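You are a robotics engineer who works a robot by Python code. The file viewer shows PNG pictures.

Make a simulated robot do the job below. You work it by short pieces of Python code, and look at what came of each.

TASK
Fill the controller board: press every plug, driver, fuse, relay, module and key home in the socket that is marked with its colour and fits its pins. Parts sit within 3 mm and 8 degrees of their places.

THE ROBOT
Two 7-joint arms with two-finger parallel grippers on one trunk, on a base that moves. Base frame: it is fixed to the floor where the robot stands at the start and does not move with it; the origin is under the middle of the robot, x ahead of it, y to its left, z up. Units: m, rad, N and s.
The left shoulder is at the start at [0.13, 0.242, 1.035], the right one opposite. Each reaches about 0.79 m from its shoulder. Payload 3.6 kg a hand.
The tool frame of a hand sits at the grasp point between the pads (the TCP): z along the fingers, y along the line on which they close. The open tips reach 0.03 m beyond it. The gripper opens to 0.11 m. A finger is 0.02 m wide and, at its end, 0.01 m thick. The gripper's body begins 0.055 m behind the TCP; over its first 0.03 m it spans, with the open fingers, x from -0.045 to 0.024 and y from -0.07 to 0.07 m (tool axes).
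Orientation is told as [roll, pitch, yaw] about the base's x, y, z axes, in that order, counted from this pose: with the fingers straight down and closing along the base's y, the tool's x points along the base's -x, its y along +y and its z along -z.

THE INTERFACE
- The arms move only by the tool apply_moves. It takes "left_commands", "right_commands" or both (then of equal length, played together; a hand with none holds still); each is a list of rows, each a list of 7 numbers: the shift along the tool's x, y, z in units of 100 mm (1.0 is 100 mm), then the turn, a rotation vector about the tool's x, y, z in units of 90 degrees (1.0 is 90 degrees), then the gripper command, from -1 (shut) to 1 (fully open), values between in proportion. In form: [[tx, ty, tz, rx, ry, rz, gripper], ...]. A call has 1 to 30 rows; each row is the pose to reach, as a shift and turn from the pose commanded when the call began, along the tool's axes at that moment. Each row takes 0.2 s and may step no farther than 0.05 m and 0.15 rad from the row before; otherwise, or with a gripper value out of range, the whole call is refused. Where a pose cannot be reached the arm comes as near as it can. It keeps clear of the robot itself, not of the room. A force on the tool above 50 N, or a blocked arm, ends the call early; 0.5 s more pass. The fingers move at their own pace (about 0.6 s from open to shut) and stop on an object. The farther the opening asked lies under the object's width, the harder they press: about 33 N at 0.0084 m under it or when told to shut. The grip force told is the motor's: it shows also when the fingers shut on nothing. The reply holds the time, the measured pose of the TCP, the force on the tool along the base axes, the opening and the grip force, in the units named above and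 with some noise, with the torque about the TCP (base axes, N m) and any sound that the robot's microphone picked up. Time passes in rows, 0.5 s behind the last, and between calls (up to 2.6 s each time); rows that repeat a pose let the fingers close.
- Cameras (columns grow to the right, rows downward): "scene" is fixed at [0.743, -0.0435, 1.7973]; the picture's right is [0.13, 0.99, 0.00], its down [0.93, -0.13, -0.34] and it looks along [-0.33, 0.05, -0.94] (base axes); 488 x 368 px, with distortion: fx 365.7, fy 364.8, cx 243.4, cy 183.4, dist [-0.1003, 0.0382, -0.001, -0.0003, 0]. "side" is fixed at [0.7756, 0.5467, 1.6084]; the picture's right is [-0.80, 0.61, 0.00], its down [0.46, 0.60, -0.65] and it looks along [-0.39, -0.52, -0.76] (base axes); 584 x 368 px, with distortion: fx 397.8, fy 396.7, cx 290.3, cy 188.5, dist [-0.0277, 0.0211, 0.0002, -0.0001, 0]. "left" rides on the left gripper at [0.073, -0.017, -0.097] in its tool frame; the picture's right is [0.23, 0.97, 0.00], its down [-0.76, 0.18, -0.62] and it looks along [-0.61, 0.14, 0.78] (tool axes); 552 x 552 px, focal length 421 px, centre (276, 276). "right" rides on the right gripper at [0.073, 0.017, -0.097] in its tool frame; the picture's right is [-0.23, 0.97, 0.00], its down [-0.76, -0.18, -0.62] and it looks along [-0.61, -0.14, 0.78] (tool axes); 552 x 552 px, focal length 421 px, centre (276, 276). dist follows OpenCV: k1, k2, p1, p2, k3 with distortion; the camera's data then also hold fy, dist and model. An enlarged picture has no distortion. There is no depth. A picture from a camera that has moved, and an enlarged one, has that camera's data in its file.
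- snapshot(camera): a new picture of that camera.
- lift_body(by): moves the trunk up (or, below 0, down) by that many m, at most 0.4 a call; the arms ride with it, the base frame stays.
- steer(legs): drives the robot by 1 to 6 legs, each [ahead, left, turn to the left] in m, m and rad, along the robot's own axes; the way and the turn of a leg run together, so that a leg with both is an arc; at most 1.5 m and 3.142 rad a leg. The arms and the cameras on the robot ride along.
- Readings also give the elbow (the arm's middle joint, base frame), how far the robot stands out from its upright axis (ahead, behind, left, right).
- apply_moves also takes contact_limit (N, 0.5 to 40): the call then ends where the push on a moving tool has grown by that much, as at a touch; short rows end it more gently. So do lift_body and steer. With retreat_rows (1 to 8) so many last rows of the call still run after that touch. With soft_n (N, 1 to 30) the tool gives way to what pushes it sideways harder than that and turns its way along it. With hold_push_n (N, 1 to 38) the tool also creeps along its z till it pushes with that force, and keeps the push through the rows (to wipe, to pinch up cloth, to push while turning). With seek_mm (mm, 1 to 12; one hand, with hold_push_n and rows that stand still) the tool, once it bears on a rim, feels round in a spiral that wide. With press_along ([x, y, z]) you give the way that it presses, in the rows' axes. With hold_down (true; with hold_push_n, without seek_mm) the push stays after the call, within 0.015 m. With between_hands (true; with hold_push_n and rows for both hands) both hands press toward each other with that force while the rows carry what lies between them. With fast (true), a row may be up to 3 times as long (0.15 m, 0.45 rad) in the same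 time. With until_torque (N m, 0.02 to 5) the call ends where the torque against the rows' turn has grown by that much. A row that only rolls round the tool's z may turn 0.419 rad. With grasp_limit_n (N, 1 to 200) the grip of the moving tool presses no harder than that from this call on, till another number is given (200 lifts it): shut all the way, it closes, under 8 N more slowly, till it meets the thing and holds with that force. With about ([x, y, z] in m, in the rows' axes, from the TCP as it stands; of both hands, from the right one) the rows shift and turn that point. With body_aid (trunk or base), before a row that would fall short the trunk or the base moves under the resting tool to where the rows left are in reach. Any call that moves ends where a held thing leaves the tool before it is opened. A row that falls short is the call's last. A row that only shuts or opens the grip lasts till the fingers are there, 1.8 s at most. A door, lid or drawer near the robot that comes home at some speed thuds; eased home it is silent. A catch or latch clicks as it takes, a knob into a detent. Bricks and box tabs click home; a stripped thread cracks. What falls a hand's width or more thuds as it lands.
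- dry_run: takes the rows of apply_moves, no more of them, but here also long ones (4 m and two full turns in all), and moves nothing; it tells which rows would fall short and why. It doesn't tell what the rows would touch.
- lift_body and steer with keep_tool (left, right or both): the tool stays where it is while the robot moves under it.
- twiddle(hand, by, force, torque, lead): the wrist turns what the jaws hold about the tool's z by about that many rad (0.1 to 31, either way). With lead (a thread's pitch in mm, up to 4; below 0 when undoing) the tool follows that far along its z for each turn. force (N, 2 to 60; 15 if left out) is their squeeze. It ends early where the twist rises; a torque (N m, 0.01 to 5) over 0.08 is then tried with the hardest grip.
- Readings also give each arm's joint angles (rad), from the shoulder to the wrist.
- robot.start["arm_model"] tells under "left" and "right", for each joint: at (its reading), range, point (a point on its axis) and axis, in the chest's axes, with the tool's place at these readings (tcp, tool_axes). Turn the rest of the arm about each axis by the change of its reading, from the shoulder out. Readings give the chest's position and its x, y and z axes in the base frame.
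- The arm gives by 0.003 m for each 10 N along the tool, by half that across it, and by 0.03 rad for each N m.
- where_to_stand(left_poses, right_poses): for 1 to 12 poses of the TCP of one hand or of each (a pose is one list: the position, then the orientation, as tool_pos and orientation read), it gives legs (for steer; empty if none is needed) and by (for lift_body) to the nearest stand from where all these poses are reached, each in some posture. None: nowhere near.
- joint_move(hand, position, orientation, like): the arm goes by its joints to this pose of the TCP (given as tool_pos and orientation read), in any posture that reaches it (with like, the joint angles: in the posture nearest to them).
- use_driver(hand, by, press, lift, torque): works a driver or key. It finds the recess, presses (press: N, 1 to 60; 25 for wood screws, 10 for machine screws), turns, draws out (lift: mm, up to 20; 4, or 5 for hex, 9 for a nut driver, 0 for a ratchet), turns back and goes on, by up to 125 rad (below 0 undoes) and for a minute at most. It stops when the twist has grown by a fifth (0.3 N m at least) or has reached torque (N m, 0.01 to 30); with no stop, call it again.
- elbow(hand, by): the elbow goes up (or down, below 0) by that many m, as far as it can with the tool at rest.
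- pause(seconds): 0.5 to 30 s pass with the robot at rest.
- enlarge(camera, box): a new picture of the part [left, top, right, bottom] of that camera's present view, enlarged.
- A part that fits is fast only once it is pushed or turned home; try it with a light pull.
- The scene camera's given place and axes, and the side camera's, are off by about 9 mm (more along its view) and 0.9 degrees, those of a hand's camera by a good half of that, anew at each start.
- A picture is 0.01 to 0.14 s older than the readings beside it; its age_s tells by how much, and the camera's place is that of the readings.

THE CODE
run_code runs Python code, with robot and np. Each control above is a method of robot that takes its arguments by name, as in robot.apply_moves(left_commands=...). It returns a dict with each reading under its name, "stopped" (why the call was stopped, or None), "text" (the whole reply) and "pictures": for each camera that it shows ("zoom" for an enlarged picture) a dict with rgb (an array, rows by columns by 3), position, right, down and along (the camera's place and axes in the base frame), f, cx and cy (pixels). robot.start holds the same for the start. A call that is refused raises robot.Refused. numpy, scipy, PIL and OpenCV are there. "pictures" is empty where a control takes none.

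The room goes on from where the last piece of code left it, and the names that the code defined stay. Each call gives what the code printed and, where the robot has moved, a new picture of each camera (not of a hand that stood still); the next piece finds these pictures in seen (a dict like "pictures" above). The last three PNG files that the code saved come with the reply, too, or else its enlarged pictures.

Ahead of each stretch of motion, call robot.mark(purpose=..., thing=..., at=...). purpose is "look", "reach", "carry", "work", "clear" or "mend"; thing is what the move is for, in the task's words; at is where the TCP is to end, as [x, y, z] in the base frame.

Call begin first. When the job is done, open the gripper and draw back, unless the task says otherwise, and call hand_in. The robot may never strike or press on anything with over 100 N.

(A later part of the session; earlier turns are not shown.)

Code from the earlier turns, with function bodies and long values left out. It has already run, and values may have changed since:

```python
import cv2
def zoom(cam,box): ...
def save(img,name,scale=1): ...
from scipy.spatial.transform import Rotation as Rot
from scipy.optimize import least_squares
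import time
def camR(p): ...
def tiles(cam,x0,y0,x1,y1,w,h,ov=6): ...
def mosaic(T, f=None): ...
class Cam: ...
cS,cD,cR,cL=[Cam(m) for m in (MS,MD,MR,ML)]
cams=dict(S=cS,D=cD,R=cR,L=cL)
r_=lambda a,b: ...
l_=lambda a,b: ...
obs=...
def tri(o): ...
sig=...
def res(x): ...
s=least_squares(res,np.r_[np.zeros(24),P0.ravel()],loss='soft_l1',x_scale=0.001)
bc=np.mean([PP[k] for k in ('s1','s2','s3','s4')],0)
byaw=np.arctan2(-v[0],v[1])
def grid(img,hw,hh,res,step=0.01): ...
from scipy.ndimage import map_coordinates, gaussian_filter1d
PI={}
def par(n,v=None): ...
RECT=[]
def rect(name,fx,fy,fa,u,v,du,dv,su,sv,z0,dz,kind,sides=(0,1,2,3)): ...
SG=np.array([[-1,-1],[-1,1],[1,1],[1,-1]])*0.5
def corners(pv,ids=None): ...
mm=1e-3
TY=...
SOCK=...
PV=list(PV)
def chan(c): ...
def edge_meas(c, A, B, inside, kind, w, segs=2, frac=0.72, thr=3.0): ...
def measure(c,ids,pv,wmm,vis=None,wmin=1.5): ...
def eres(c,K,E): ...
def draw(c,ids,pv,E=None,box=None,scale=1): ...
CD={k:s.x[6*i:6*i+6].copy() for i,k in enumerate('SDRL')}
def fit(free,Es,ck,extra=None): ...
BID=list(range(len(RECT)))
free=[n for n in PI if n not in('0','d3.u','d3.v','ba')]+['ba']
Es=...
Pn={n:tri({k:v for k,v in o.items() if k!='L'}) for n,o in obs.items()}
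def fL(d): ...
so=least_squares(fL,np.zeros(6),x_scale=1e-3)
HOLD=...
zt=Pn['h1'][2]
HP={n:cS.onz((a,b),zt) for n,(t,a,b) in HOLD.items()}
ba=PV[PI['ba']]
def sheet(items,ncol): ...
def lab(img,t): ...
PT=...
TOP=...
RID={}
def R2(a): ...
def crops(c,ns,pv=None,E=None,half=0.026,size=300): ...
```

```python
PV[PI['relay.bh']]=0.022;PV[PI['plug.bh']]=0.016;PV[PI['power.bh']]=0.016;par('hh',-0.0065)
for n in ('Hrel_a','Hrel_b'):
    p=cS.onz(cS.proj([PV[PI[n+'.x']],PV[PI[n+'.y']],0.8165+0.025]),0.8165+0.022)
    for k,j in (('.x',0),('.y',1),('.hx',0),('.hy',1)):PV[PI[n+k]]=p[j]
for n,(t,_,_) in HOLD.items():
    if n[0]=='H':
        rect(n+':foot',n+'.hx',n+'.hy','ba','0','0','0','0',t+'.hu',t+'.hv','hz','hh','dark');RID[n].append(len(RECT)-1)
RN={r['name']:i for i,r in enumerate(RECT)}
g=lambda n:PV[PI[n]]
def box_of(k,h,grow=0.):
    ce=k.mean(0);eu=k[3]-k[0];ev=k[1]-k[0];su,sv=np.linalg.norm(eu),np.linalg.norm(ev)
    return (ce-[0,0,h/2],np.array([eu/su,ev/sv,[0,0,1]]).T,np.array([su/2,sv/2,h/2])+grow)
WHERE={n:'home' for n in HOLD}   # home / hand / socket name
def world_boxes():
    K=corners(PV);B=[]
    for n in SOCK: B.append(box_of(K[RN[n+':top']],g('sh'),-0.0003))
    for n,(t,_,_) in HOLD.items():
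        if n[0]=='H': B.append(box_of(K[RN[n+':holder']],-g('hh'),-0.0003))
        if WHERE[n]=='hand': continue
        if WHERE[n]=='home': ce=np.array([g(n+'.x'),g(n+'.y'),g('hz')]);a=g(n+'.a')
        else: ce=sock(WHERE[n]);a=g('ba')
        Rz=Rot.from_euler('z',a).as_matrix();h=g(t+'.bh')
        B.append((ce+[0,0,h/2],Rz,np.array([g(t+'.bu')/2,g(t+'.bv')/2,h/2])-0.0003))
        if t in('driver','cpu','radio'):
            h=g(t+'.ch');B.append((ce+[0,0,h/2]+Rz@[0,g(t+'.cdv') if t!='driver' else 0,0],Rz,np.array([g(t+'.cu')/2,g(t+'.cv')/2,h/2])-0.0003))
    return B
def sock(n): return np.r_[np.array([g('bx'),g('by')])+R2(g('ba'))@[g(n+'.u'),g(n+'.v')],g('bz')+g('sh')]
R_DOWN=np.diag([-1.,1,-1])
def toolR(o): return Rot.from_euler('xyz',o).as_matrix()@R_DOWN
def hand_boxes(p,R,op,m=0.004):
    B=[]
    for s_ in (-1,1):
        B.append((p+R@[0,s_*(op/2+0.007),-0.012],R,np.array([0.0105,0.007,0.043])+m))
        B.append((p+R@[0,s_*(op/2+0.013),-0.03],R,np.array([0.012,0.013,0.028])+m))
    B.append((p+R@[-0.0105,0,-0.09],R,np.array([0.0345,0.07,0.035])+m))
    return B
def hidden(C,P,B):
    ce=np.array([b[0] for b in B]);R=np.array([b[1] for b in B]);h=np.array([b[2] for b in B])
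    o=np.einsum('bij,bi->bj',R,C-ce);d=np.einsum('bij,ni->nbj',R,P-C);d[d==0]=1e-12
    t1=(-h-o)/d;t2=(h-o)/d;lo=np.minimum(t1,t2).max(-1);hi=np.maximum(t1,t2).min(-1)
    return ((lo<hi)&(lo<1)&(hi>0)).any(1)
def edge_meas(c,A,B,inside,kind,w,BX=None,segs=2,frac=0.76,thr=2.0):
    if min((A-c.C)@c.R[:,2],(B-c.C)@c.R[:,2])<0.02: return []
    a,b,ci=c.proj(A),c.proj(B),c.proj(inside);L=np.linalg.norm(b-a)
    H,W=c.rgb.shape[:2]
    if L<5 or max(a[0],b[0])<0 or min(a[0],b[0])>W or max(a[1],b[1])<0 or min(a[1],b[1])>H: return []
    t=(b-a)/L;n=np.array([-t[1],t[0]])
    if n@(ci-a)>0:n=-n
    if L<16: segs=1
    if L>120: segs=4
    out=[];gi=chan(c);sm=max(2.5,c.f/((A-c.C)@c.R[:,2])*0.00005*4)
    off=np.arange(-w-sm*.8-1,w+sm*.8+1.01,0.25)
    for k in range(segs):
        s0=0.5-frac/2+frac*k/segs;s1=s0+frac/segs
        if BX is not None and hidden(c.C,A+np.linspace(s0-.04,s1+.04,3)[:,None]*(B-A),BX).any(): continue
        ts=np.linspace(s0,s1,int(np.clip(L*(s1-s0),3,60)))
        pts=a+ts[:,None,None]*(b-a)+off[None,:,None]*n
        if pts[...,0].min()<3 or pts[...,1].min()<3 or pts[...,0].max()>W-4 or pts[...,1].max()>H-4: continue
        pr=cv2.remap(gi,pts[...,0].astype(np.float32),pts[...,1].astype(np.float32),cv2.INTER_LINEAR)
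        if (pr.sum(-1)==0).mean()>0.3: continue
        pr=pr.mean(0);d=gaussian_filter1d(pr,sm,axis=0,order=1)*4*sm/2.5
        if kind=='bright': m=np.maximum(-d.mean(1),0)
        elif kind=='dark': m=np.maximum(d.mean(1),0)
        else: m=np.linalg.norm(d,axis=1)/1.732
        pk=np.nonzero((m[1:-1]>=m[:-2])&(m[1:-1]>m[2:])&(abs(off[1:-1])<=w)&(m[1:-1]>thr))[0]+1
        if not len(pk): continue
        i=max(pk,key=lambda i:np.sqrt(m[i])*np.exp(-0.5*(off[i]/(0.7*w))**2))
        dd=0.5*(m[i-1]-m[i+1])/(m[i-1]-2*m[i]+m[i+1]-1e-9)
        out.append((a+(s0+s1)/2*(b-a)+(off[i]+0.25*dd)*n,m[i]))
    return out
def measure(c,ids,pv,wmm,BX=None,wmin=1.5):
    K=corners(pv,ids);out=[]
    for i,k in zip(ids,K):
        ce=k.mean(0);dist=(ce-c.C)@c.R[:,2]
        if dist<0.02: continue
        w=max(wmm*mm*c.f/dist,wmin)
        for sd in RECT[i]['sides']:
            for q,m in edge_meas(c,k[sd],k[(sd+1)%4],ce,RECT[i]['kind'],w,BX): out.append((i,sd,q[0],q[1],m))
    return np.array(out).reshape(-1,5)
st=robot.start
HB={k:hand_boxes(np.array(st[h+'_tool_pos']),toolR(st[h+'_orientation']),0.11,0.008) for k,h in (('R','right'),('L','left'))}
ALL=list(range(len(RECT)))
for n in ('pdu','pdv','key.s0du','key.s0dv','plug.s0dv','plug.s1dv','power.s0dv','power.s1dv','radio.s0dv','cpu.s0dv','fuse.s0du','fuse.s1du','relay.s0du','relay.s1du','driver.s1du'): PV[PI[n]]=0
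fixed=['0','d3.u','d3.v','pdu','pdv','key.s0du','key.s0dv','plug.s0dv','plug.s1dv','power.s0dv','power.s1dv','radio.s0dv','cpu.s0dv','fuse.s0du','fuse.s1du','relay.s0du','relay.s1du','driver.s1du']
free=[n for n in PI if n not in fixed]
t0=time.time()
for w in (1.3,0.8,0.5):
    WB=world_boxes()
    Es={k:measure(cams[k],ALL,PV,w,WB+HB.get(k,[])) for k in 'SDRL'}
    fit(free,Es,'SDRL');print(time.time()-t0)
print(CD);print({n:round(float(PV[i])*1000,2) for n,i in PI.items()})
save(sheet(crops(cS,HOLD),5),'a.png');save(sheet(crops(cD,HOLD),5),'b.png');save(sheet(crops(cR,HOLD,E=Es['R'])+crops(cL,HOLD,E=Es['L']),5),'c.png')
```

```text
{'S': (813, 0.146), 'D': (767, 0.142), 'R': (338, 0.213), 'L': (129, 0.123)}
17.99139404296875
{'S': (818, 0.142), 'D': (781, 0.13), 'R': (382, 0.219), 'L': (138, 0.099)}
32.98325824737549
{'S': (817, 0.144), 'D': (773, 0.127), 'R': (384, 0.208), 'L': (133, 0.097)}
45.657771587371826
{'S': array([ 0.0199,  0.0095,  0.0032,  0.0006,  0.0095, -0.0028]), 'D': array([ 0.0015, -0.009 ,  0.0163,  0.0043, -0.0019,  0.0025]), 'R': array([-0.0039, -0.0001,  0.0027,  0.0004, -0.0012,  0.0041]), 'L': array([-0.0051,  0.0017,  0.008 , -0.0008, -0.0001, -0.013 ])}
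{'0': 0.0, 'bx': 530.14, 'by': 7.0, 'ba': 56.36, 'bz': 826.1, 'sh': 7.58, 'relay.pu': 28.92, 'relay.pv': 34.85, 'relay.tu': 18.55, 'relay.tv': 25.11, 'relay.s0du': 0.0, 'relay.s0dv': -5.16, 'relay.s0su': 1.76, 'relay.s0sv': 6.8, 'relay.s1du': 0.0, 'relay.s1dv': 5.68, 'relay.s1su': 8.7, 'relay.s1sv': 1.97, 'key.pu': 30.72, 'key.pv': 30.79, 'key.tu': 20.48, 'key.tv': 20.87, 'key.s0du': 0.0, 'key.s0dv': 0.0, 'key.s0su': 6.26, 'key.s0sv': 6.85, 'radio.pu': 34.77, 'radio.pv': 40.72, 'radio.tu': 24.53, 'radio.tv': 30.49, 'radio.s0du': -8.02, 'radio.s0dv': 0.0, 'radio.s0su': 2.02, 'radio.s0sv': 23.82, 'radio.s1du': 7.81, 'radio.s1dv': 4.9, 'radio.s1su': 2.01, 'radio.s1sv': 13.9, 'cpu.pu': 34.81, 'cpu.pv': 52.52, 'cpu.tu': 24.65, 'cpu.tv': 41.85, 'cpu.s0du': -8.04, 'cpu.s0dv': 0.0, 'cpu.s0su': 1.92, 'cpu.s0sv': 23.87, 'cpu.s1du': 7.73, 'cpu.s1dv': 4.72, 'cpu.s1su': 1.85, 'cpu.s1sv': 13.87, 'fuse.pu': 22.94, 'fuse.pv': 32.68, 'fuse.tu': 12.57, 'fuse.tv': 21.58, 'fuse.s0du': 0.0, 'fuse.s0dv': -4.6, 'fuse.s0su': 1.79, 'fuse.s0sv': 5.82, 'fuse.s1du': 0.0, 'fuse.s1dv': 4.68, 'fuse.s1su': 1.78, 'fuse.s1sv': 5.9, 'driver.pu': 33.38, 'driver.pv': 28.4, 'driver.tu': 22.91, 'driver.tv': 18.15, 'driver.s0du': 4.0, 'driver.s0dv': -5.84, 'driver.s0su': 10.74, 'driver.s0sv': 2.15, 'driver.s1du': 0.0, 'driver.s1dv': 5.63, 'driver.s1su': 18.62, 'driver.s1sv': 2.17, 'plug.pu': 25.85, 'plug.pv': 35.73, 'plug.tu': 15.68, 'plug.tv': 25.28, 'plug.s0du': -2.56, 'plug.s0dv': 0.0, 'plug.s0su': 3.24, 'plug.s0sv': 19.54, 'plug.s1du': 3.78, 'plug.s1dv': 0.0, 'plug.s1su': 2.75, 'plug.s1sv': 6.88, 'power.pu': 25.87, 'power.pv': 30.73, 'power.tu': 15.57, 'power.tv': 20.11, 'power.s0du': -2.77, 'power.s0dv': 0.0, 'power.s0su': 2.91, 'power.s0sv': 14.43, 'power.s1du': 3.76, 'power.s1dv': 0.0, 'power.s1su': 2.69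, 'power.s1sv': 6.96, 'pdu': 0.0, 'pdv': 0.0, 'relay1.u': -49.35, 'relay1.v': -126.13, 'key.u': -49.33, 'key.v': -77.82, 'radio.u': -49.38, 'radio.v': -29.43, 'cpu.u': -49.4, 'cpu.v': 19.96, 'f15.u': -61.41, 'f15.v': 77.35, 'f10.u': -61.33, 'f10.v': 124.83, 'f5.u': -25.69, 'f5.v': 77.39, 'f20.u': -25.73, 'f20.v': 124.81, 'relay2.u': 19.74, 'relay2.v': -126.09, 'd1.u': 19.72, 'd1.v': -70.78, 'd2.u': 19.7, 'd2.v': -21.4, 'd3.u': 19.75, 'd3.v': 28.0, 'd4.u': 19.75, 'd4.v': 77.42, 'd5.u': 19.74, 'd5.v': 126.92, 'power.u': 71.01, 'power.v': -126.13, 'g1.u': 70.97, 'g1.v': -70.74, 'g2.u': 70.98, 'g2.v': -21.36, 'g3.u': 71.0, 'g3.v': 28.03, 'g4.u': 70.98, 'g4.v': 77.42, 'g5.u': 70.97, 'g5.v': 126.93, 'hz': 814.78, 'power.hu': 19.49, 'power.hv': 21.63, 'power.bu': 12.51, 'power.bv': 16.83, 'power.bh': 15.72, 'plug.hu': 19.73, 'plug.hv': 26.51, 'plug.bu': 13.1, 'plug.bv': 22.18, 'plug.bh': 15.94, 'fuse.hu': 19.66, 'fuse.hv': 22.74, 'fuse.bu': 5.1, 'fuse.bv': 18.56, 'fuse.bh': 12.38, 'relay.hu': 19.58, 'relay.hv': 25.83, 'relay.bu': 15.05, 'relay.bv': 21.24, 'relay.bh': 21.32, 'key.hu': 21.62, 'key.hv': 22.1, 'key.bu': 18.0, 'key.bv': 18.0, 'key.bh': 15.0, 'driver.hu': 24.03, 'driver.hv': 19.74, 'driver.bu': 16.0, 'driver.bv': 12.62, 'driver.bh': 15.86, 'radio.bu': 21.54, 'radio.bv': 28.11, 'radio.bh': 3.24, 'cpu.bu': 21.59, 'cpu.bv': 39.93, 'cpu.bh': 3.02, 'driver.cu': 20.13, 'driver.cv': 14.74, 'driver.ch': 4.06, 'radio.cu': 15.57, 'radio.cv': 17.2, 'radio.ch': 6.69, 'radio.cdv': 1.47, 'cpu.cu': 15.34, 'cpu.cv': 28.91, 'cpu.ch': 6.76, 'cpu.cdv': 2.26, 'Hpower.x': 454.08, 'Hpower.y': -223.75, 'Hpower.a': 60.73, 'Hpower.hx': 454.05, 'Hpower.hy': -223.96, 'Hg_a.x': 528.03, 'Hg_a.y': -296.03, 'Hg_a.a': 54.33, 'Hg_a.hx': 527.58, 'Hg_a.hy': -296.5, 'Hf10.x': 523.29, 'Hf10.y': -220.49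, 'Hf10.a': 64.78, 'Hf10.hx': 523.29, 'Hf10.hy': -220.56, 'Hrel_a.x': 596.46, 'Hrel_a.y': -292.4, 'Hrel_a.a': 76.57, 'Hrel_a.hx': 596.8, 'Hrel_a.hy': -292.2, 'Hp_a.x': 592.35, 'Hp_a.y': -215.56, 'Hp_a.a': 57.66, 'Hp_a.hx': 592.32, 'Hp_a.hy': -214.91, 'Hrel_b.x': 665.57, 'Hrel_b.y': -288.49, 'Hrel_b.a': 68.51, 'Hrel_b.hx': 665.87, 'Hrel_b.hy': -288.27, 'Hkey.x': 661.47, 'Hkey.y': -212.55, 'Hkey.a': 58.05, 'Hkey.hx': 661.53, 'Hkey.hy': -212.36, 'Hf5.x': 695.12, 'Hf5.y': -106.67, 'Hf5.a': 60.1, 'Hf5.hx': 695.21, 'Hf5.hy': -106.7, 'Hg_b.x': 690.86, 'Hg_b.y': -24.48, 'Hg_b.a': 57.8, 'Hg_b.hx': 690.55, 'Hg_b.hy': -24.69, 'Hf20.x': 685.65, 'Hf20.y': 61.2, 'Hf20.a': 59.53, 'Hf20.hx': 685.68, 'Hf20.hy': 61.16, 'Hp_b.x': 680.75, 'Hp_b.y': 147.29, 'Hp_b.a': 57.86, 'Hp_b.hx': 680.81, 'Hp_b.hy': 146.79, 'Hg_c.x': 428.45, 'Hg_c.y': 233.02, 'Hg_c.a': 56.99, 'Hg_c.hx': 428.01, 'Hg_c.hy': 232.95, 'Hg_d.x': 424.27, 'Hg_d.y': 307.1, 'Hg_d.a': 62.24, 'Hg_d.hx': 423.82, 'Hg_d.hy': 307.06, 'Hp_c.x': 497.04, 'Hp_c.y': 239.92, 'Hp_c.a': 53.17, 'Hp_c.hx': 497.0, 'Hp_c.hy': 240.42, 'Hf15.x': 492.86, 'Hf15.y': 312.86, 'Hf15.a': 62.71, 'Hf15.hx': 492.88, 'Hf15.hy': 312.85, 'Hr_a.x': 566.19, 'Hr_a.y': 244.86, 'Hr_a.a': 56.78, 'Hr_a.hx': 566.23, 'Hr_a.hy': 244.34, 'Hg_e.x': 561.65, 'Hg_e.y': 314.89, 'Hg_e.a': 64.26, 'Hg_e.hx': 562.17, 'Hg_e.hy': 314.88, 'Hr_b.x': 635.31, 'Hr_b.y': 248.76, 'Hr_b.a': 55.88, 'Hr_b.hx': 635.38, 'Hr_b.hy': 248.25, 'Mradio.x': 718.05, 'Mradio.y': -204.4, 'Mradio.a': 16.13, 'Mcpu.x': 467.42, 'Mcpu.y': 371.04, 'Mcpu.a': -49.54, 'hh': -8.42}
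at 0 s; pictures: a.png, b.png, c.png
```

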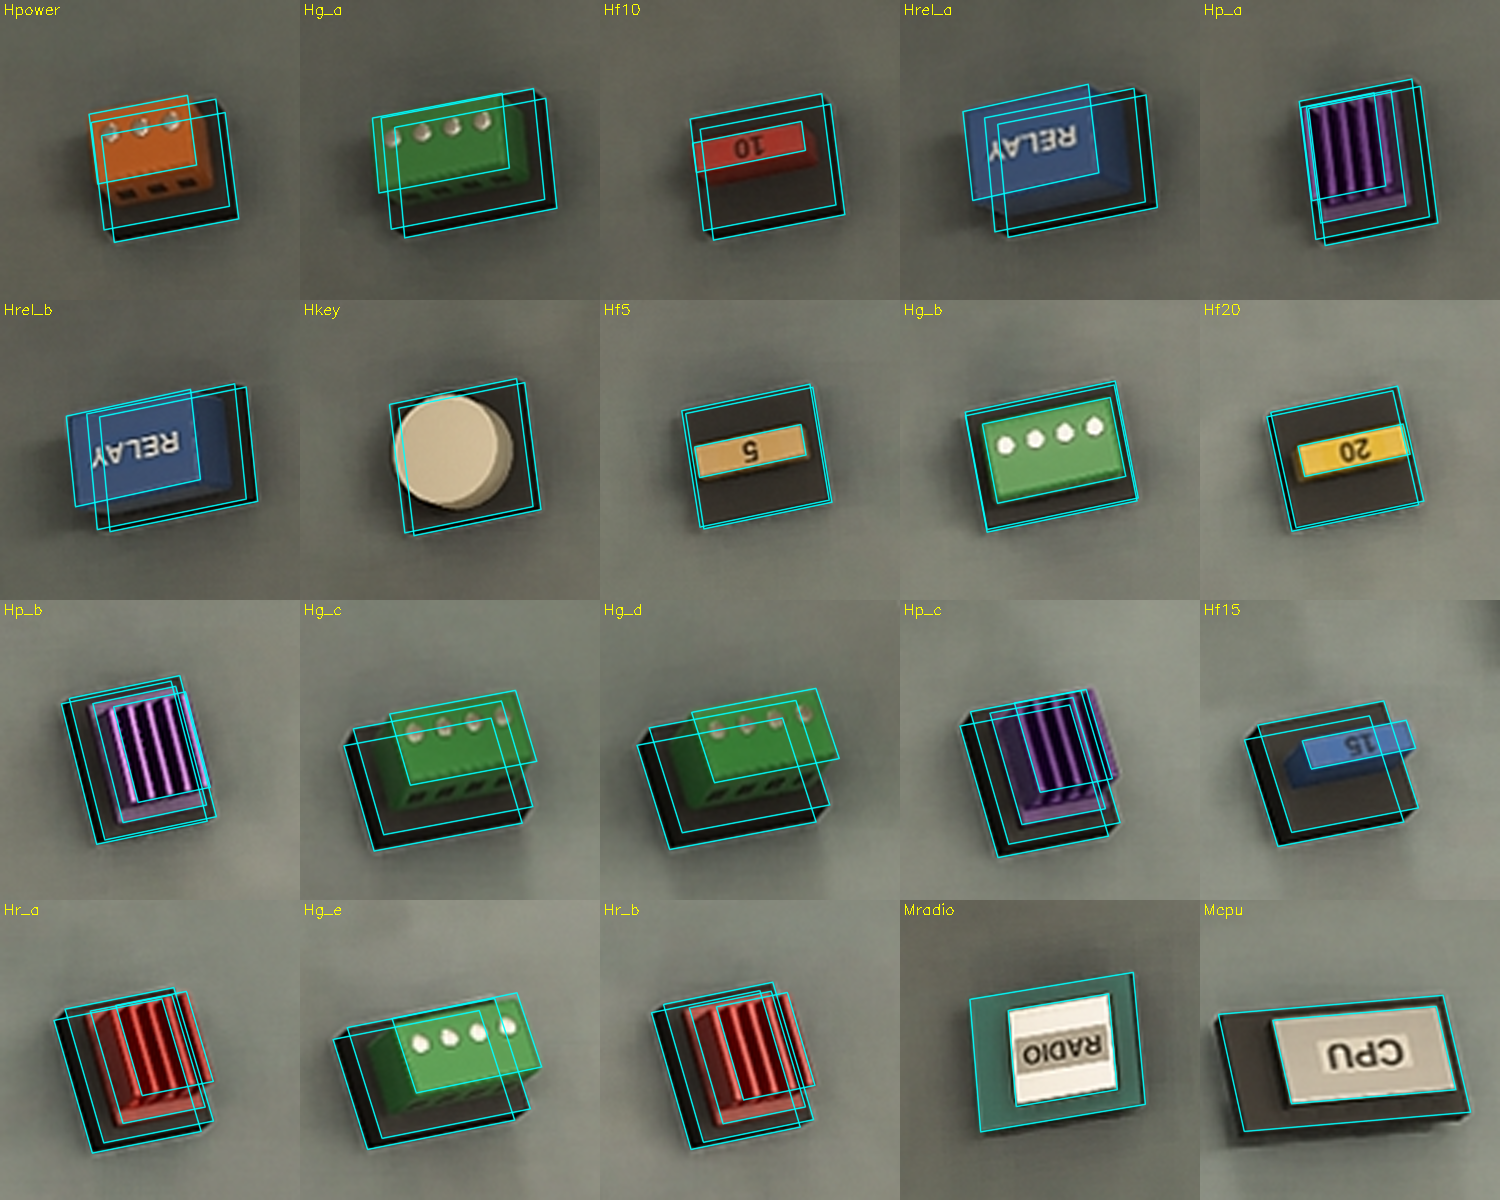

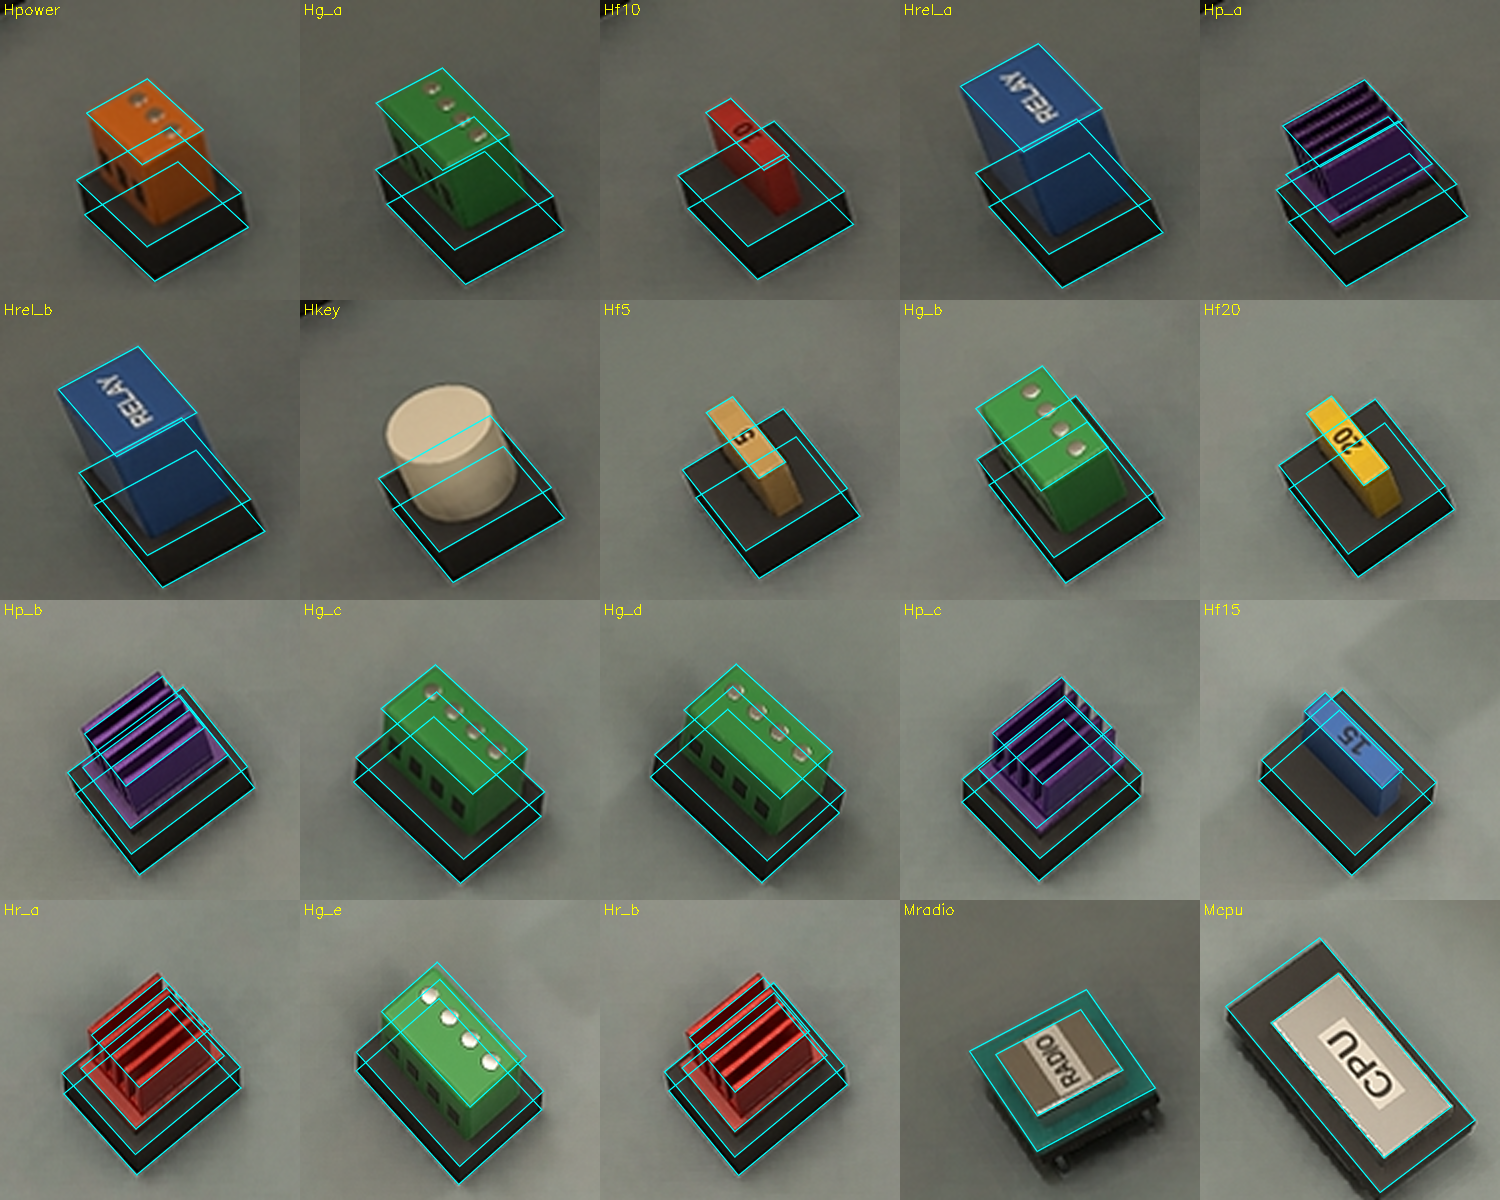

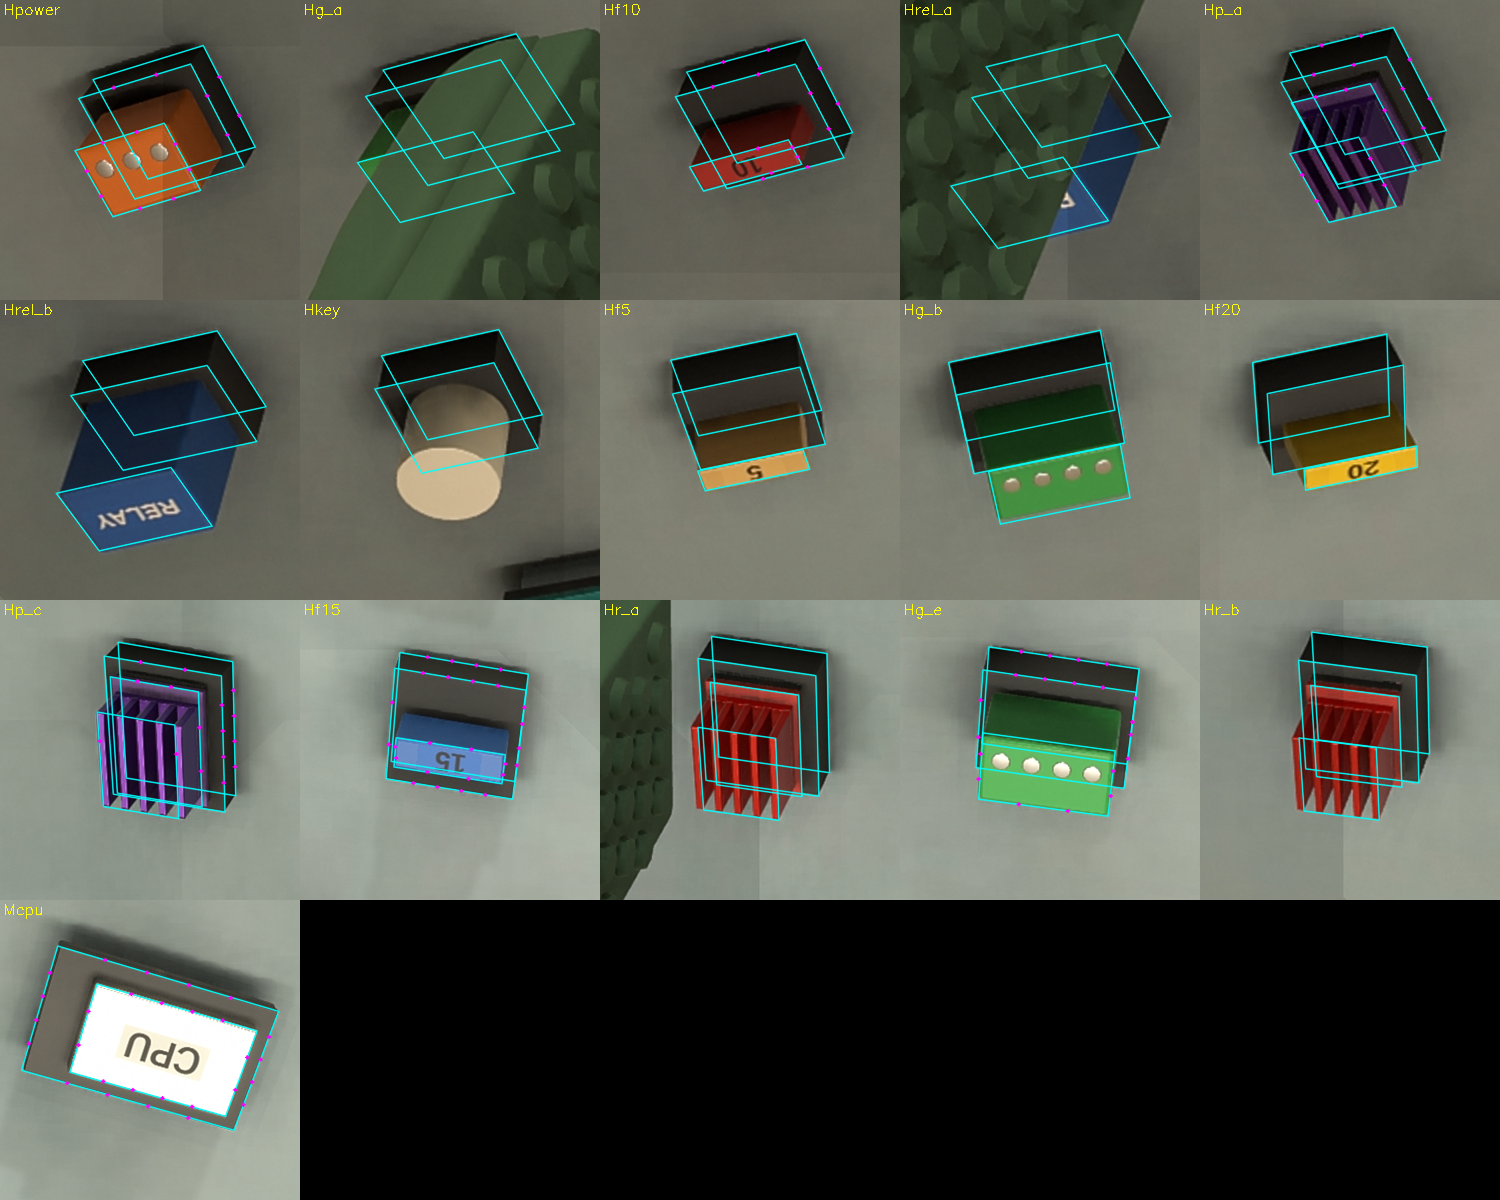

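```python
FR=[zoom('right',[70,205,162,297]),zoom('right',[425,125,517,217])];FL=[zoom('left',[50,145,142,237]),zoom('left',[380,210,472,302])]
out=[]
for h,F,k in (('right',FR,'R'),('left',FL,'L')):
    p=np.array(st[h+'_tool_pos']);R=toolR(st[h+'_orientation'])
    for f,s_ in zip(F,(-1,1)):
        c=Cam(f);img=f['rgb'].copy()
        for d,col in ((np.zeros(6),(255,0,0)),(CD[k],(0,255,255))):
            c.setd(d);Q=np.array([[0.01,s_*.055,-0.02],[0.01,s_*.055,0.03],[-0.01,s_*.055,0.03],[-0.01,s_*.055,-0.02]])@R.T+p
            cv2.polylines(img,[np.round(c.proj(Q)).astype(np.int32)],False,col,1,cv2.LINE_AA)
        out.append(img)
    print(h,R.T@(Cam(F[0]).C0-p),R.T@Cam(F[0]).R0)
save(sheet(out,2),'a.png',1.2)
```

```text
right [ 0.0725  0.0159 -0.0981] [[-0.2266 -0.7612 -0.6077]
 [ 0.974  -0.1765 -0.142 ]
 [ 0.0009 -0.6241  0.7814]]
left [ 0.0725 -0.0162 -0.0971] [[ 0.2243 -0.7628 -0.6066]
 [ 0.9745  0.1751  0.1401]
 [-0.0007 -0.6225  0.7826]]
at 0 s; pictures: a.png
```

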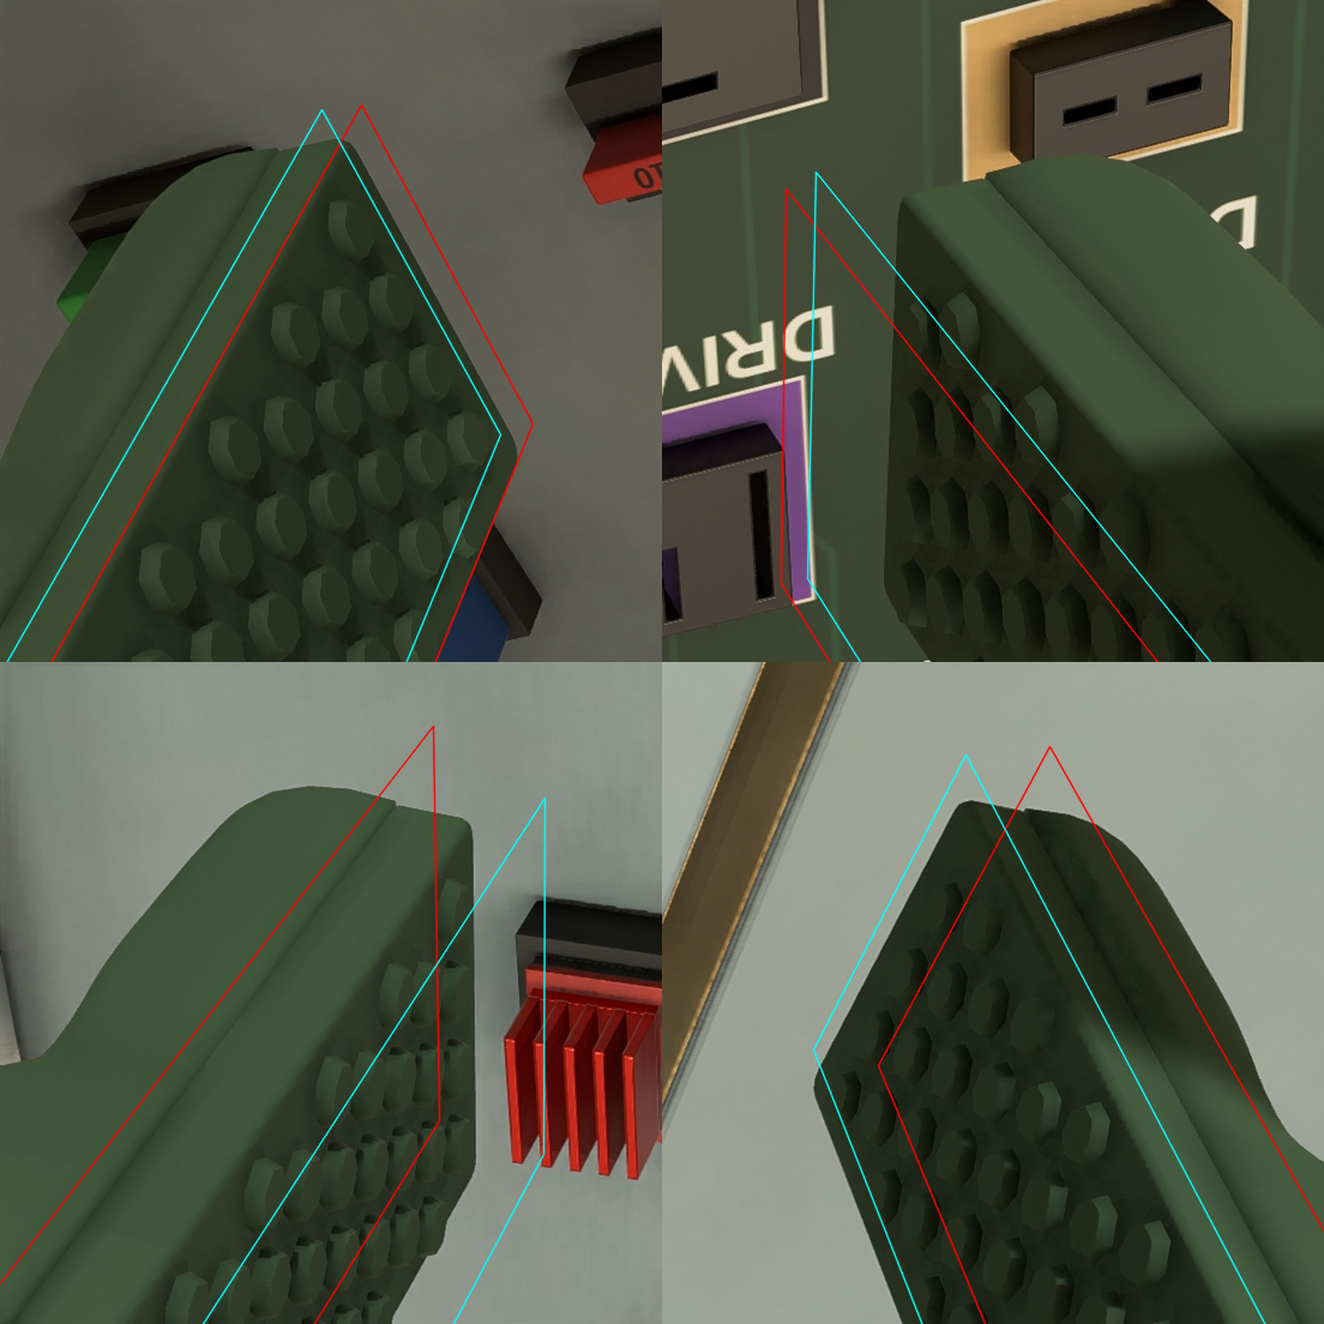

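```python
for i in range(4):
    r=robot.snapshot(camera='right');print({k:v for k,v in r.items() if k not in('pictures',)}, {k:v for k,v in r['pictures']['right'].items() if k!='rgb'})
ba=g('ba')
for hand,pts in (('right',[(0.454,-0.224),(0.666,-0.289),(0.718,-0.204),(0.691,-0.024),(0.462,0.128),(0.6,-0.01)]),('left',[(0.424,0.307),(0.428,0.233),(0.686,0.061),(0.681,0.147),(0.55,-0.013),(0.48,0.024)])):
    r=robot.where_to_stand(**{hand+'_poses':[[x,y,0.85,0,0,ba] for x,y in pts]});print(r['text'])
```

```text
{'stopped': None, 'text': 'taken', 'taken': ''} {'position': array([ 0.3319, -0.0602,  1.1801]), 'right': array([ 0.2265,  0.974 , -0.0013]), 'down': array([ 0.7624, -0.1765,  0.6225]), 'along': array([ 0.6061, -0.1421, -0.7826]), 'f': 420.9, 'cx': 276.0, 'cy': 276.0, 'age_s': 0.029}
{'stopped': None, 'text': 'taken', 'taken': ''} {'position': array([ 0.3319, -0.0602,  1.1801]), 'right': array([ 0.2265,  0.974 , -0.0013]), 'down': array([ 0.7624, -0.1765,  0.6225]), 'along': array([ 0.6061, -0.1421, -0.7826]), 'f': 420.9, 'cx': 276.0, 'cy': 276.0, 'age_s': 0.029}
{'stopped': None, 'text': 'taken', 'taken': ''} {'position': array([ 0.3319, -0.0602,  1.1801]), 'right': array([ 0.2265,  0.974 , -0.0013]), 'down': array([ 0.7624, -0.1765,  0.6225]), 'along': array([ 0.6061, -0.1421, -0.7826]), 'f': 420.9, 'cx': 276.0, 'cy': 276.0, 'age_s': 0.029}
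{'stopped': None, 'text': 'taken', 'taken': ''} {'position': array([ 0.3319, -0.0602,  1.1801]), 'right': array([ 0.2265,  0.974 , -0.0013]), 'down': array([ 0.7624, -0.1765,  0.6225]), 'along': array([ 0.6061, -0.1421, -0.7826]), 'f': 420.9, 'cx': 276.0, 'cy': 276.0, 'age_s': 0.029}
legs: [[0.075, 0.15, 0.0]]
by: -0.1
legs: [[0.075, -0.15, 0.0]]
by: 0.0
at 0 s; pictures: scene, side
```

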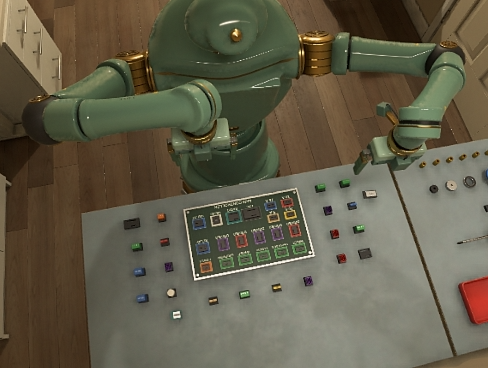

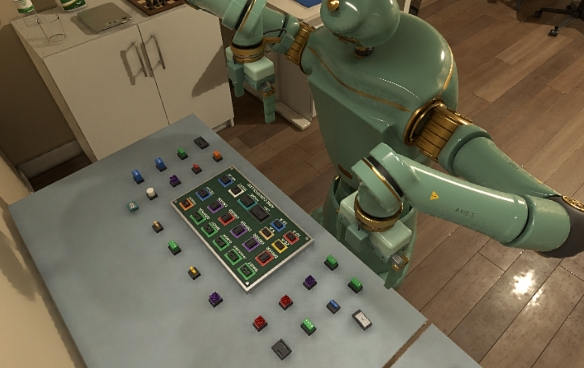

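```python
CMD={h:(np.array(st[h+'_tool_pos']),toolR([0,0,0])) for h in('left','right')}
def row(h,p,R,grip):
    p0,R0=CMD[h];return list(R0.T@(np.asarray(p)-p0)/0.1)+list(Rot.from_matrix(R0.T@R).as_rotvec()/(np.pi/2))+[grip]
def Ry(a): return toolR([0,0,a])
def home(n): return np.array([g(n+'.x'),g(n+'.y'),g('hz')])
for h in ('right','left'):
    for n in list(HOLD)+list(SOCK):
        p=home(n) if n in HOLD else sock(n)
        if n in HOLD and (p[1]>0.16 and h=='right' or p[1]<-0.12 and h=='left'):continue
        r=robot.dry_run(**{h+'_commands':[row(h,p+[0,0,0.07],Ry(ba),0),row(h,p+[0,0,0.032],Ry(ba),0)]})
        print(h,n,np.round(p,3),r['text'][:330].replace('\n',' | '))
```

```text
right Hpower [ 0.454 -0.224  0.815] every row is in reach
right Hg_a [ 0.528 -0.296  0.815] every row is in reach
right Hf10 [ 0.523 -0.22   0.815] every row is in reach
right Hrel_a [ 0.596 -0.292  0.815] right hand would fall short: row 1 (row 1: joint 7 at its end (1 is at the shoulder); short by 0.004 m and 0.0 rad; another posture of the arm reaches the last pose; with body_aid the robot looks for a place from which the rows are in reach)
right Hp_a [ 0.592 -0.216  0.815] every row is in reach
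right Hrel_b [ 0.666 -0.288  0.815] right hand would fall short: row 1, 2 (row 1: joint 7 at its end (1 is at the shoulder); short by 0.074 m and 0.017 rad; another posture of the arm reaches the last pose; with body_aid the robot looks for a place from which the rows are in reach)
right Hkey [ 0.661 -0.213  0.815] right hand would fall short: row 1, 2 (row 1: joint 7 at its end (1 is at the shoulder); short by 0.024 m and 0.017 rad; another posture of the arm reaches the last pose; with body_aid the robot looks for a place from which the rows are in reach)
right Hf5 [ 0.695 -0.107  0.815] right hand would fall short: row 1, 2 (row 1: joint 7 at its end (1 is at the shoulder); short by 0.035 m and 0.0 rad; another posture of the arm reaches the last pose; with body_aid the robot looks for a place from which the rows are in reach)
right Hg_b [ 0.691 -0.024  0.815] right hand would fall short: row 1, 2 (row 1: joint 7 at its end (1 is at the shoulder); short by 0.032 m and 0.0 rad; another posture of the arm reaches the last pose; with body_aid the robot looks for a place from which the rows are in reach)
right Hf20 [0.686 0.061 0.815] right hand would fall short: row 1, 2 (row 1: joint 7 at its end (1 is at the shoulder); short by 0.054 m and 0.0 rad; the last pose is in reach with the trunk moved by -0.1 m; with body_aid the robot looks for a place from which the rows are in reach)
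right Hp_b [0.681 0.147 0.815] right hand would fall short: row 1, 2 (row 1: joint 2, 7 at its end (1 is at the shoulder); short by 0.094 m and 0.017 rad; no clear posture reaches the last pose from here; it does with the base 0.071 m ahead and 0.071 to the left and the trunk moved by -0.15; with body_aid the robot looks for a place from which the rows are in
right Mradio [ 0.718 -0.204  0.815] right hand would fall short: row 1, 2 (row 1: joint 7 at its end (1 is at the shoulder); short by 0.095 m and 0.017 rad; another posture of the arm reaches the last pose; with body_aid the robot looks for a place from which the rows are in reach)
right relay1 [ 0.488 -0.122  0.834] every row is in reach
right key [ 0.485 -0.073  0.834] every row is in reach
right radio [ 0.482 -0.025  0.834] every row is in reach
right cpu [0.48  0.024 0.834] every row is in reach
right f15 [0.464 0.081 0.834] every row is in reach
right f10 [0.462 0.128 0.834] every row is in reach
right f5 [0.5   0.083 0.834] every row is in reach
right f20 [0.497 0.13  0.834] every row is in reach
right relay2 [ 0.557 -0.118  0.834] every row is in reach
right d1 [ 0.554 -0.063  0.834] every row is in reach
right d2 [ 0.551 -0.013  0.834] every row is in reach
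right d3 [0.548 0.036 0.834] every row is in reach
right d4 [0.545 0.085 0.834] every row is in reach
right d5 [0.543 0.135 0.834] every row is in reach
right power [ 0.608 -0.115  0.834] every row is in reach
right g1 [ 0.605 -0.06   0.834] every row is in reach
right g2 [ 0.602 -0.01   0.834] every row is in reach
right g3 [0.599 0.039 0.834] every row is in reach
right g4 [0.597 0.088 0.834] every row is in reach
right g5 [0.594 0.138 0.834] right hand would fall short: row 1, 2 (row 1: joint 2 at its end (1 is at the shoulder); short by 0.012 m and 0.0 rad; the last pose is in reach with the trunk moved by -0.05 m; with body_aid the robot looks for a place from which the rows are in reach)
left Hf5 [ 0.695 -0.107  0.815] left hand would fall short: row 1, 2 (row 1: joint 2 at its end (1 is at the shoulder); short by 0.076 m and 0.0 rad; no clear posture reaches the last pose from here; it does with the base 0.071 m ahead and -0.071 to the left and the trunk moved by -0.15; with body_aid the robot looks for a place from which the rows are in reac
left Hg_b [ 0.691 -0.024  0.815] left hand would fall short: row 1, 2 (row 1: the arm is stretched; short by 0.022 m and 0.0 rad; the last pose is in reach with the trunk moved by -0.05 m; with body_aid the robot looks for a place from which the rows are in reach)
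left Hf20 [0.686 0.061 0.815] every row is in reach
left Hp_b [0.681 0.147 0.815] every row is in reach
left Hg_c [0.428 0.233 0.815] every row is in reach
left Hg_d [0.424 0.307 0.815] every row is in reach
left Hp_c [0.497 0.24  0.815] every row is in reach
left Hf15 [0.493 0.313 0.815] every row is in reach
left Hr_a [0.566 0.245 0.815] every row is in reach
left Hg_e [0.562 0.315 0.815] every row is in reach
left Hr_b [0.635 0.249 0.815] every row is in reach
left Mcpu [0.467 0.371 0.815] every row is in reach
left relay1 [ 0.488 -0.122  0.834] left hand would fall short: row 1, 2 (row 1: the arm would meet the other arm; short by 0.094 m and 0.0 rad; another posture of the arm reaches the last pose; with body_aid the robot looks for a place from which the rows are in reach)
left key [ 0.485 -0.073  0.834] every row is in reach
left radio [ 0.482 -0.025  0.834] every row is in reach
left cpu [0.48  0.024 0.834] every row is in reach
left f15 [0.464 0.081 0.834] every row is in reach
left f10 [0.462 0.128 0.834] every row is in reach
left f5 [0.5   0.083 0.834] every row is in reach
left f20 [0.497 0.13  0.834] every row is in reach
left relay2 [ 0.557 -0.118  0.834] every row is in reach
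left d1 [ 0.554 -0.063  0.834] every row is in reach
left d2 [ 0.551 -0.013  0.834] every row is in reach
left d3 [0.548 0.036 0.834] every row is in reach
left d4 [0.545 0.085 0.834] every row is in reach
left d5 [0.543 0.135 0.834] every row is in reach
left power [ 0.608 -0.115  0.834] every row is in reach
left g1 [ 0.605 -0.06   0.834] every row is in reach
left g2 [ 0.602 -0.01   0.834] every row is in reach
left g3 [0.599 0.039 0.834] every row is in reach
left g4 [0.597 0.088 0.834] every row is in reach
left g5 [0.594 0.138 0.834] every row is in reach
at 0 s; pictures: scene, side
```

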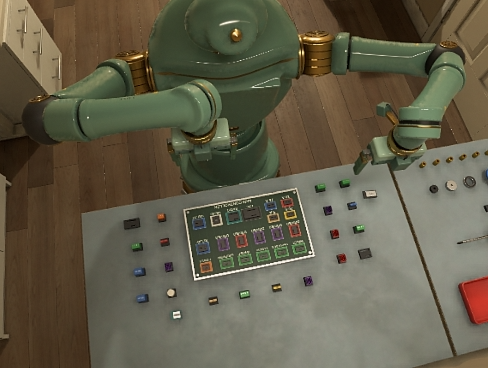

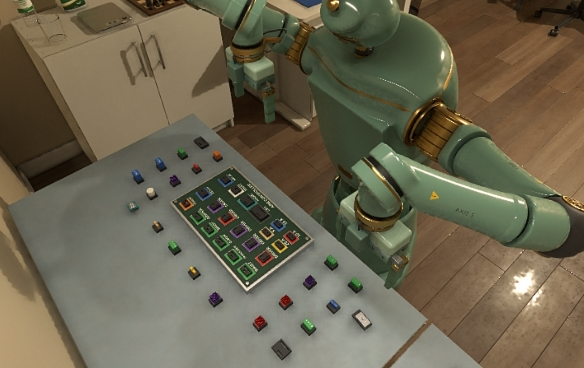

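```python
AM=st['arm_model'];chP=np.array(st['chest position']);chR=np.array(st['chest axes']).T
def fk(h,q,chP=chP,chR=chR):
    m=AM[h];R=np.eye(3);t=np.zeros(3);pts=[]
    for i in range(7):
        ax=np.array(m['axis'][i]);ax/=np.linalg.norm(ax);pt=np.array(m['point'][i]);pts.append(chP+chR@(R@pt+t))
        Ri=Rot.from_rotvec(ax*(q[i]-m['at'][i])).as_matrix();t=t+R@(pt-Ri@pt);R=R@Ri
    return chP+chR@(R@np.array(m['tcp'])+t),chR@R@np.array(m['tool_axes']).T,np.array(pts)
def ik(h,p,R,q0,wm=0.0,chP=chP):
    rg=np.array(AM[h]['range']);mid=rg.mean(1);hr=(rg[:,1]-rg[:,0])/2
    def f(q):
        a,B,_=fk(h,q,chP);return np.r_[(a-p)*100,Rot.from_matrix(B@R.T).as_rotvec()*30,0.05*(q-q0),wm*((q-mid)/hr)**6]
    s_=least_squares(f,np.clip(q0,rg[:,0]+1e-3,rg[:,1]-1e-3),bounds=(rg[:,0],rg[:,1]),max_nfev=60);return s_.x,np.linalg.norm(f(s_.x)[:6])
rng=np.random.default_rng(0)
for h,p in (('right',[0.6,-0.15,0.87]),('left',[0.56,0.2,0.87])):
    rg=np.array(AM[h]['range']);sols=[]
    for k in range(40):
        q0=rng.uniform(rg[:,0],rg[:,1]);q0[:4]=np.array(AM[h]['at'][:4])+rng.normal(0,0.5,4)
        q,e=ik(h,np.array(p),Ry(ba),q0,0.3)
        if e<0.05: sols.append(q)
    for q in sorted(sols,key=lambda q:(np.sign(q[5]),q[4])): print(h,np.round(q,2),np.round(fk(h,q)[2][3],3))
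```

```text
right [ 1.89  0.52 -1.5   1.49  2.24 -2.01  1.59] [ 0.415 -0.371  1.04 ]
right [ 1.89  0.52 -1.51  1.49  2.24 -2.01  1.59] [ 0.415 -0.371  1.04 ]
right [ 1.93  0.52 -1.57  1.49  2.25 -1.96  1.56] [ 0.414 -0.372  1.05 ]
right [ 1.95  0.52 -1.6   1.49  2.25 -1.93  1.54] [ 0.414 -0.372  1.055]
right [ 1.96  0.52 -1.6   1.49  2.26 -1.92  1.54] [ 0.414 -0.372  1.056]
right [ 1.96  0.52 -1.61  1.49  2.26 -1.92  1.53] [ 0.414 -0.372  1.057]
right [ 1.96  0.52 -1.62  1.49  2.26 -1.91  1.53] [ 0.414 -0.372  1.058]
right [ 1.97  0.52 -1.62  1.49  2.26 -1.91  1.53] [ 0.414 -0.371  1.059]
right [ 1.97  0.52 -1.62  1.49  2.26 -1.91  1.53] [ 0.414 -0.371  1.059]
right [ 1.97  0.52 -1.63  1.49  2.26 -1.9   1.53] [ 0.414 -0.371  1.06 ]
right [ 2.    0.52 -1.66  1.49  2.27 -1.87  1.51] [ 0.413 -0.371  1.065]
right [ 2.    0.52 -1.67  1.49  2.27 -1.87  1.51] [ 0.413 -0.371  1.066]
right [ 2.03  0.51 -1.71  1.49  2.28 -1.83  1.49] [ 0.413 -0.37   1.073]
right [ 2.18  0.48 -1.95  1.49 -1.77  1.63 -2.75] [ 0.409 -0.361  1.111]
right [ 2.19  0.48 -1.96  1.49 -1.76  1.63 -2.75] [ 0.409 -0.361  1.112]
right [ 2.2   0.47 -1.97  1.49 -1.75  1.61 -2.75] [ 0.409 -0.36   1.115]
right [ 2.2   0.47 -1.98  1.49 -1.74  1.61 -2.75] [ 0.409 -0.36   1.115]
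right [ 2.21  0.47 -1.98  1.49 -1.73  1.6  -2.75] [ 0.408 -0.359  1.117]
right [ 2.21  0.47 -1.99  1.49 -1.72  1.59 -2.75] [ 0.408 -0.359  1.118]
right [ 2.22  0.47 -2.    1.49 -1.71  1.59 -2.74] [ 0.408 -0.358  1.119]
right [ 2.22  0.46 -2.01  1.49 -1.71  1.58 -2.74] [ 0.408 -0.358  1.121]
right [ 2.22  0.46 -2.01  1.49 -1.7   1.58 -2.74] [ 0.408 -0.358  1.121]
right [ 2.23  0.46 -2.02  1.49 -1.7   1.57 -2.74] [ 0.408 -0.357  1.122]
left [ 1.96  0.73 -1.6   1.73  2.26 -1.93  1.69] [0.381 0.427 1.055]
left [ 2.    0.73 -1.66  1.73  2.26 -1.88  1.66] [0.38  0.427 1.064]
left [ 2.01  0.73 -1.66  1.73  2.26 -1.88  1.66] [0.38  0.427 1.064]
left [ 2.04  0.72 -1.71  1.73  2.26 -1.84  1.63] [0.38  0.426 1.072]
left [ 2.05  0.72 -1.72  1.73  2.26 -1.83  1.63] [0.38  0.426 1.073]
left [ 2.06  0.72 -1.73  1.73  2.27 -1.82  1.63] [0.38  0.426 1.075]
left [ 2.08  0.72 -1.76  1.73  2.27 -1.8   1.61] [0.379 0.426 1.079]
left [ 2.08  0.72 -1.76  1.73  2.27 -1.8   1.61] [0.379 0.425 1.08 ]
left [ 2.09  0.72 -1.78  1.73  2.27 -1.78  1.6 ] [0.379 0.425 1.083]
left [ 2.12  0.71 -1.81  1.73  2.27 -1.76  1.59] [0.379 0.424 1.088]
left [ 2.15  0.71 -1.86  1.73  2.28 -1.72  1.57] [0.378 0.423 1.095]
left [ 2.17  0.7  -1.88  1.73 -1.89  1.7  -2.62] [0.378 0.422 1.099]
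left [ 2.2   0.69 -1.93  1.73 -1.85  1.66 -2.61] [0.377 0.42  1.107]
left [ 2.2   0.69 -1.93  1.73 -1.85  1.66 -2.61] [0.377 0.42  1.107]
left [ 2.21  0.69 -1.94  1.73 -1.84  1.65 -2.61] [0.377 0.419 1.108]
left [ 2.22  0.69 -1.95  1.73 -1.83  1.64 -2.6 ] [0.377 0.419 1.11 ]
left [ 2.23  0.68 -1.97  1.73 -1.81  1.62 -2.6 ] [0.377 0.418 1.114]
left [ 2.24  0.68 -1.98  1.73 -1.8   1.61 -2.6 ] [0.377 0.417 1.116]
left [ 2.24  0.68 -1.99  1.73 -1.8   1.61 -2.6 ] [0.377 0.417 1.116]
left [ 2.24  0.68 -1.99  1.73 -1.8   1.61 -2.6 ] [0.377 0.417 1.116]
left [ 2.25  0.68 -2.    1.73 -1.79  1.6  -2.6 ] [0.376 0.416 1.118]
left [ 2.26  0.67 -2.01  1.73 -1.78  1.59 -2.59] [0.376 0.416 1.12 ]
left [ 2.27  0.67 -2.03  1.73 -1.77  1.58 -2.59] [0.376 0.415 1.122]
at 0 s; pictures: none, as the robot has not moved
```

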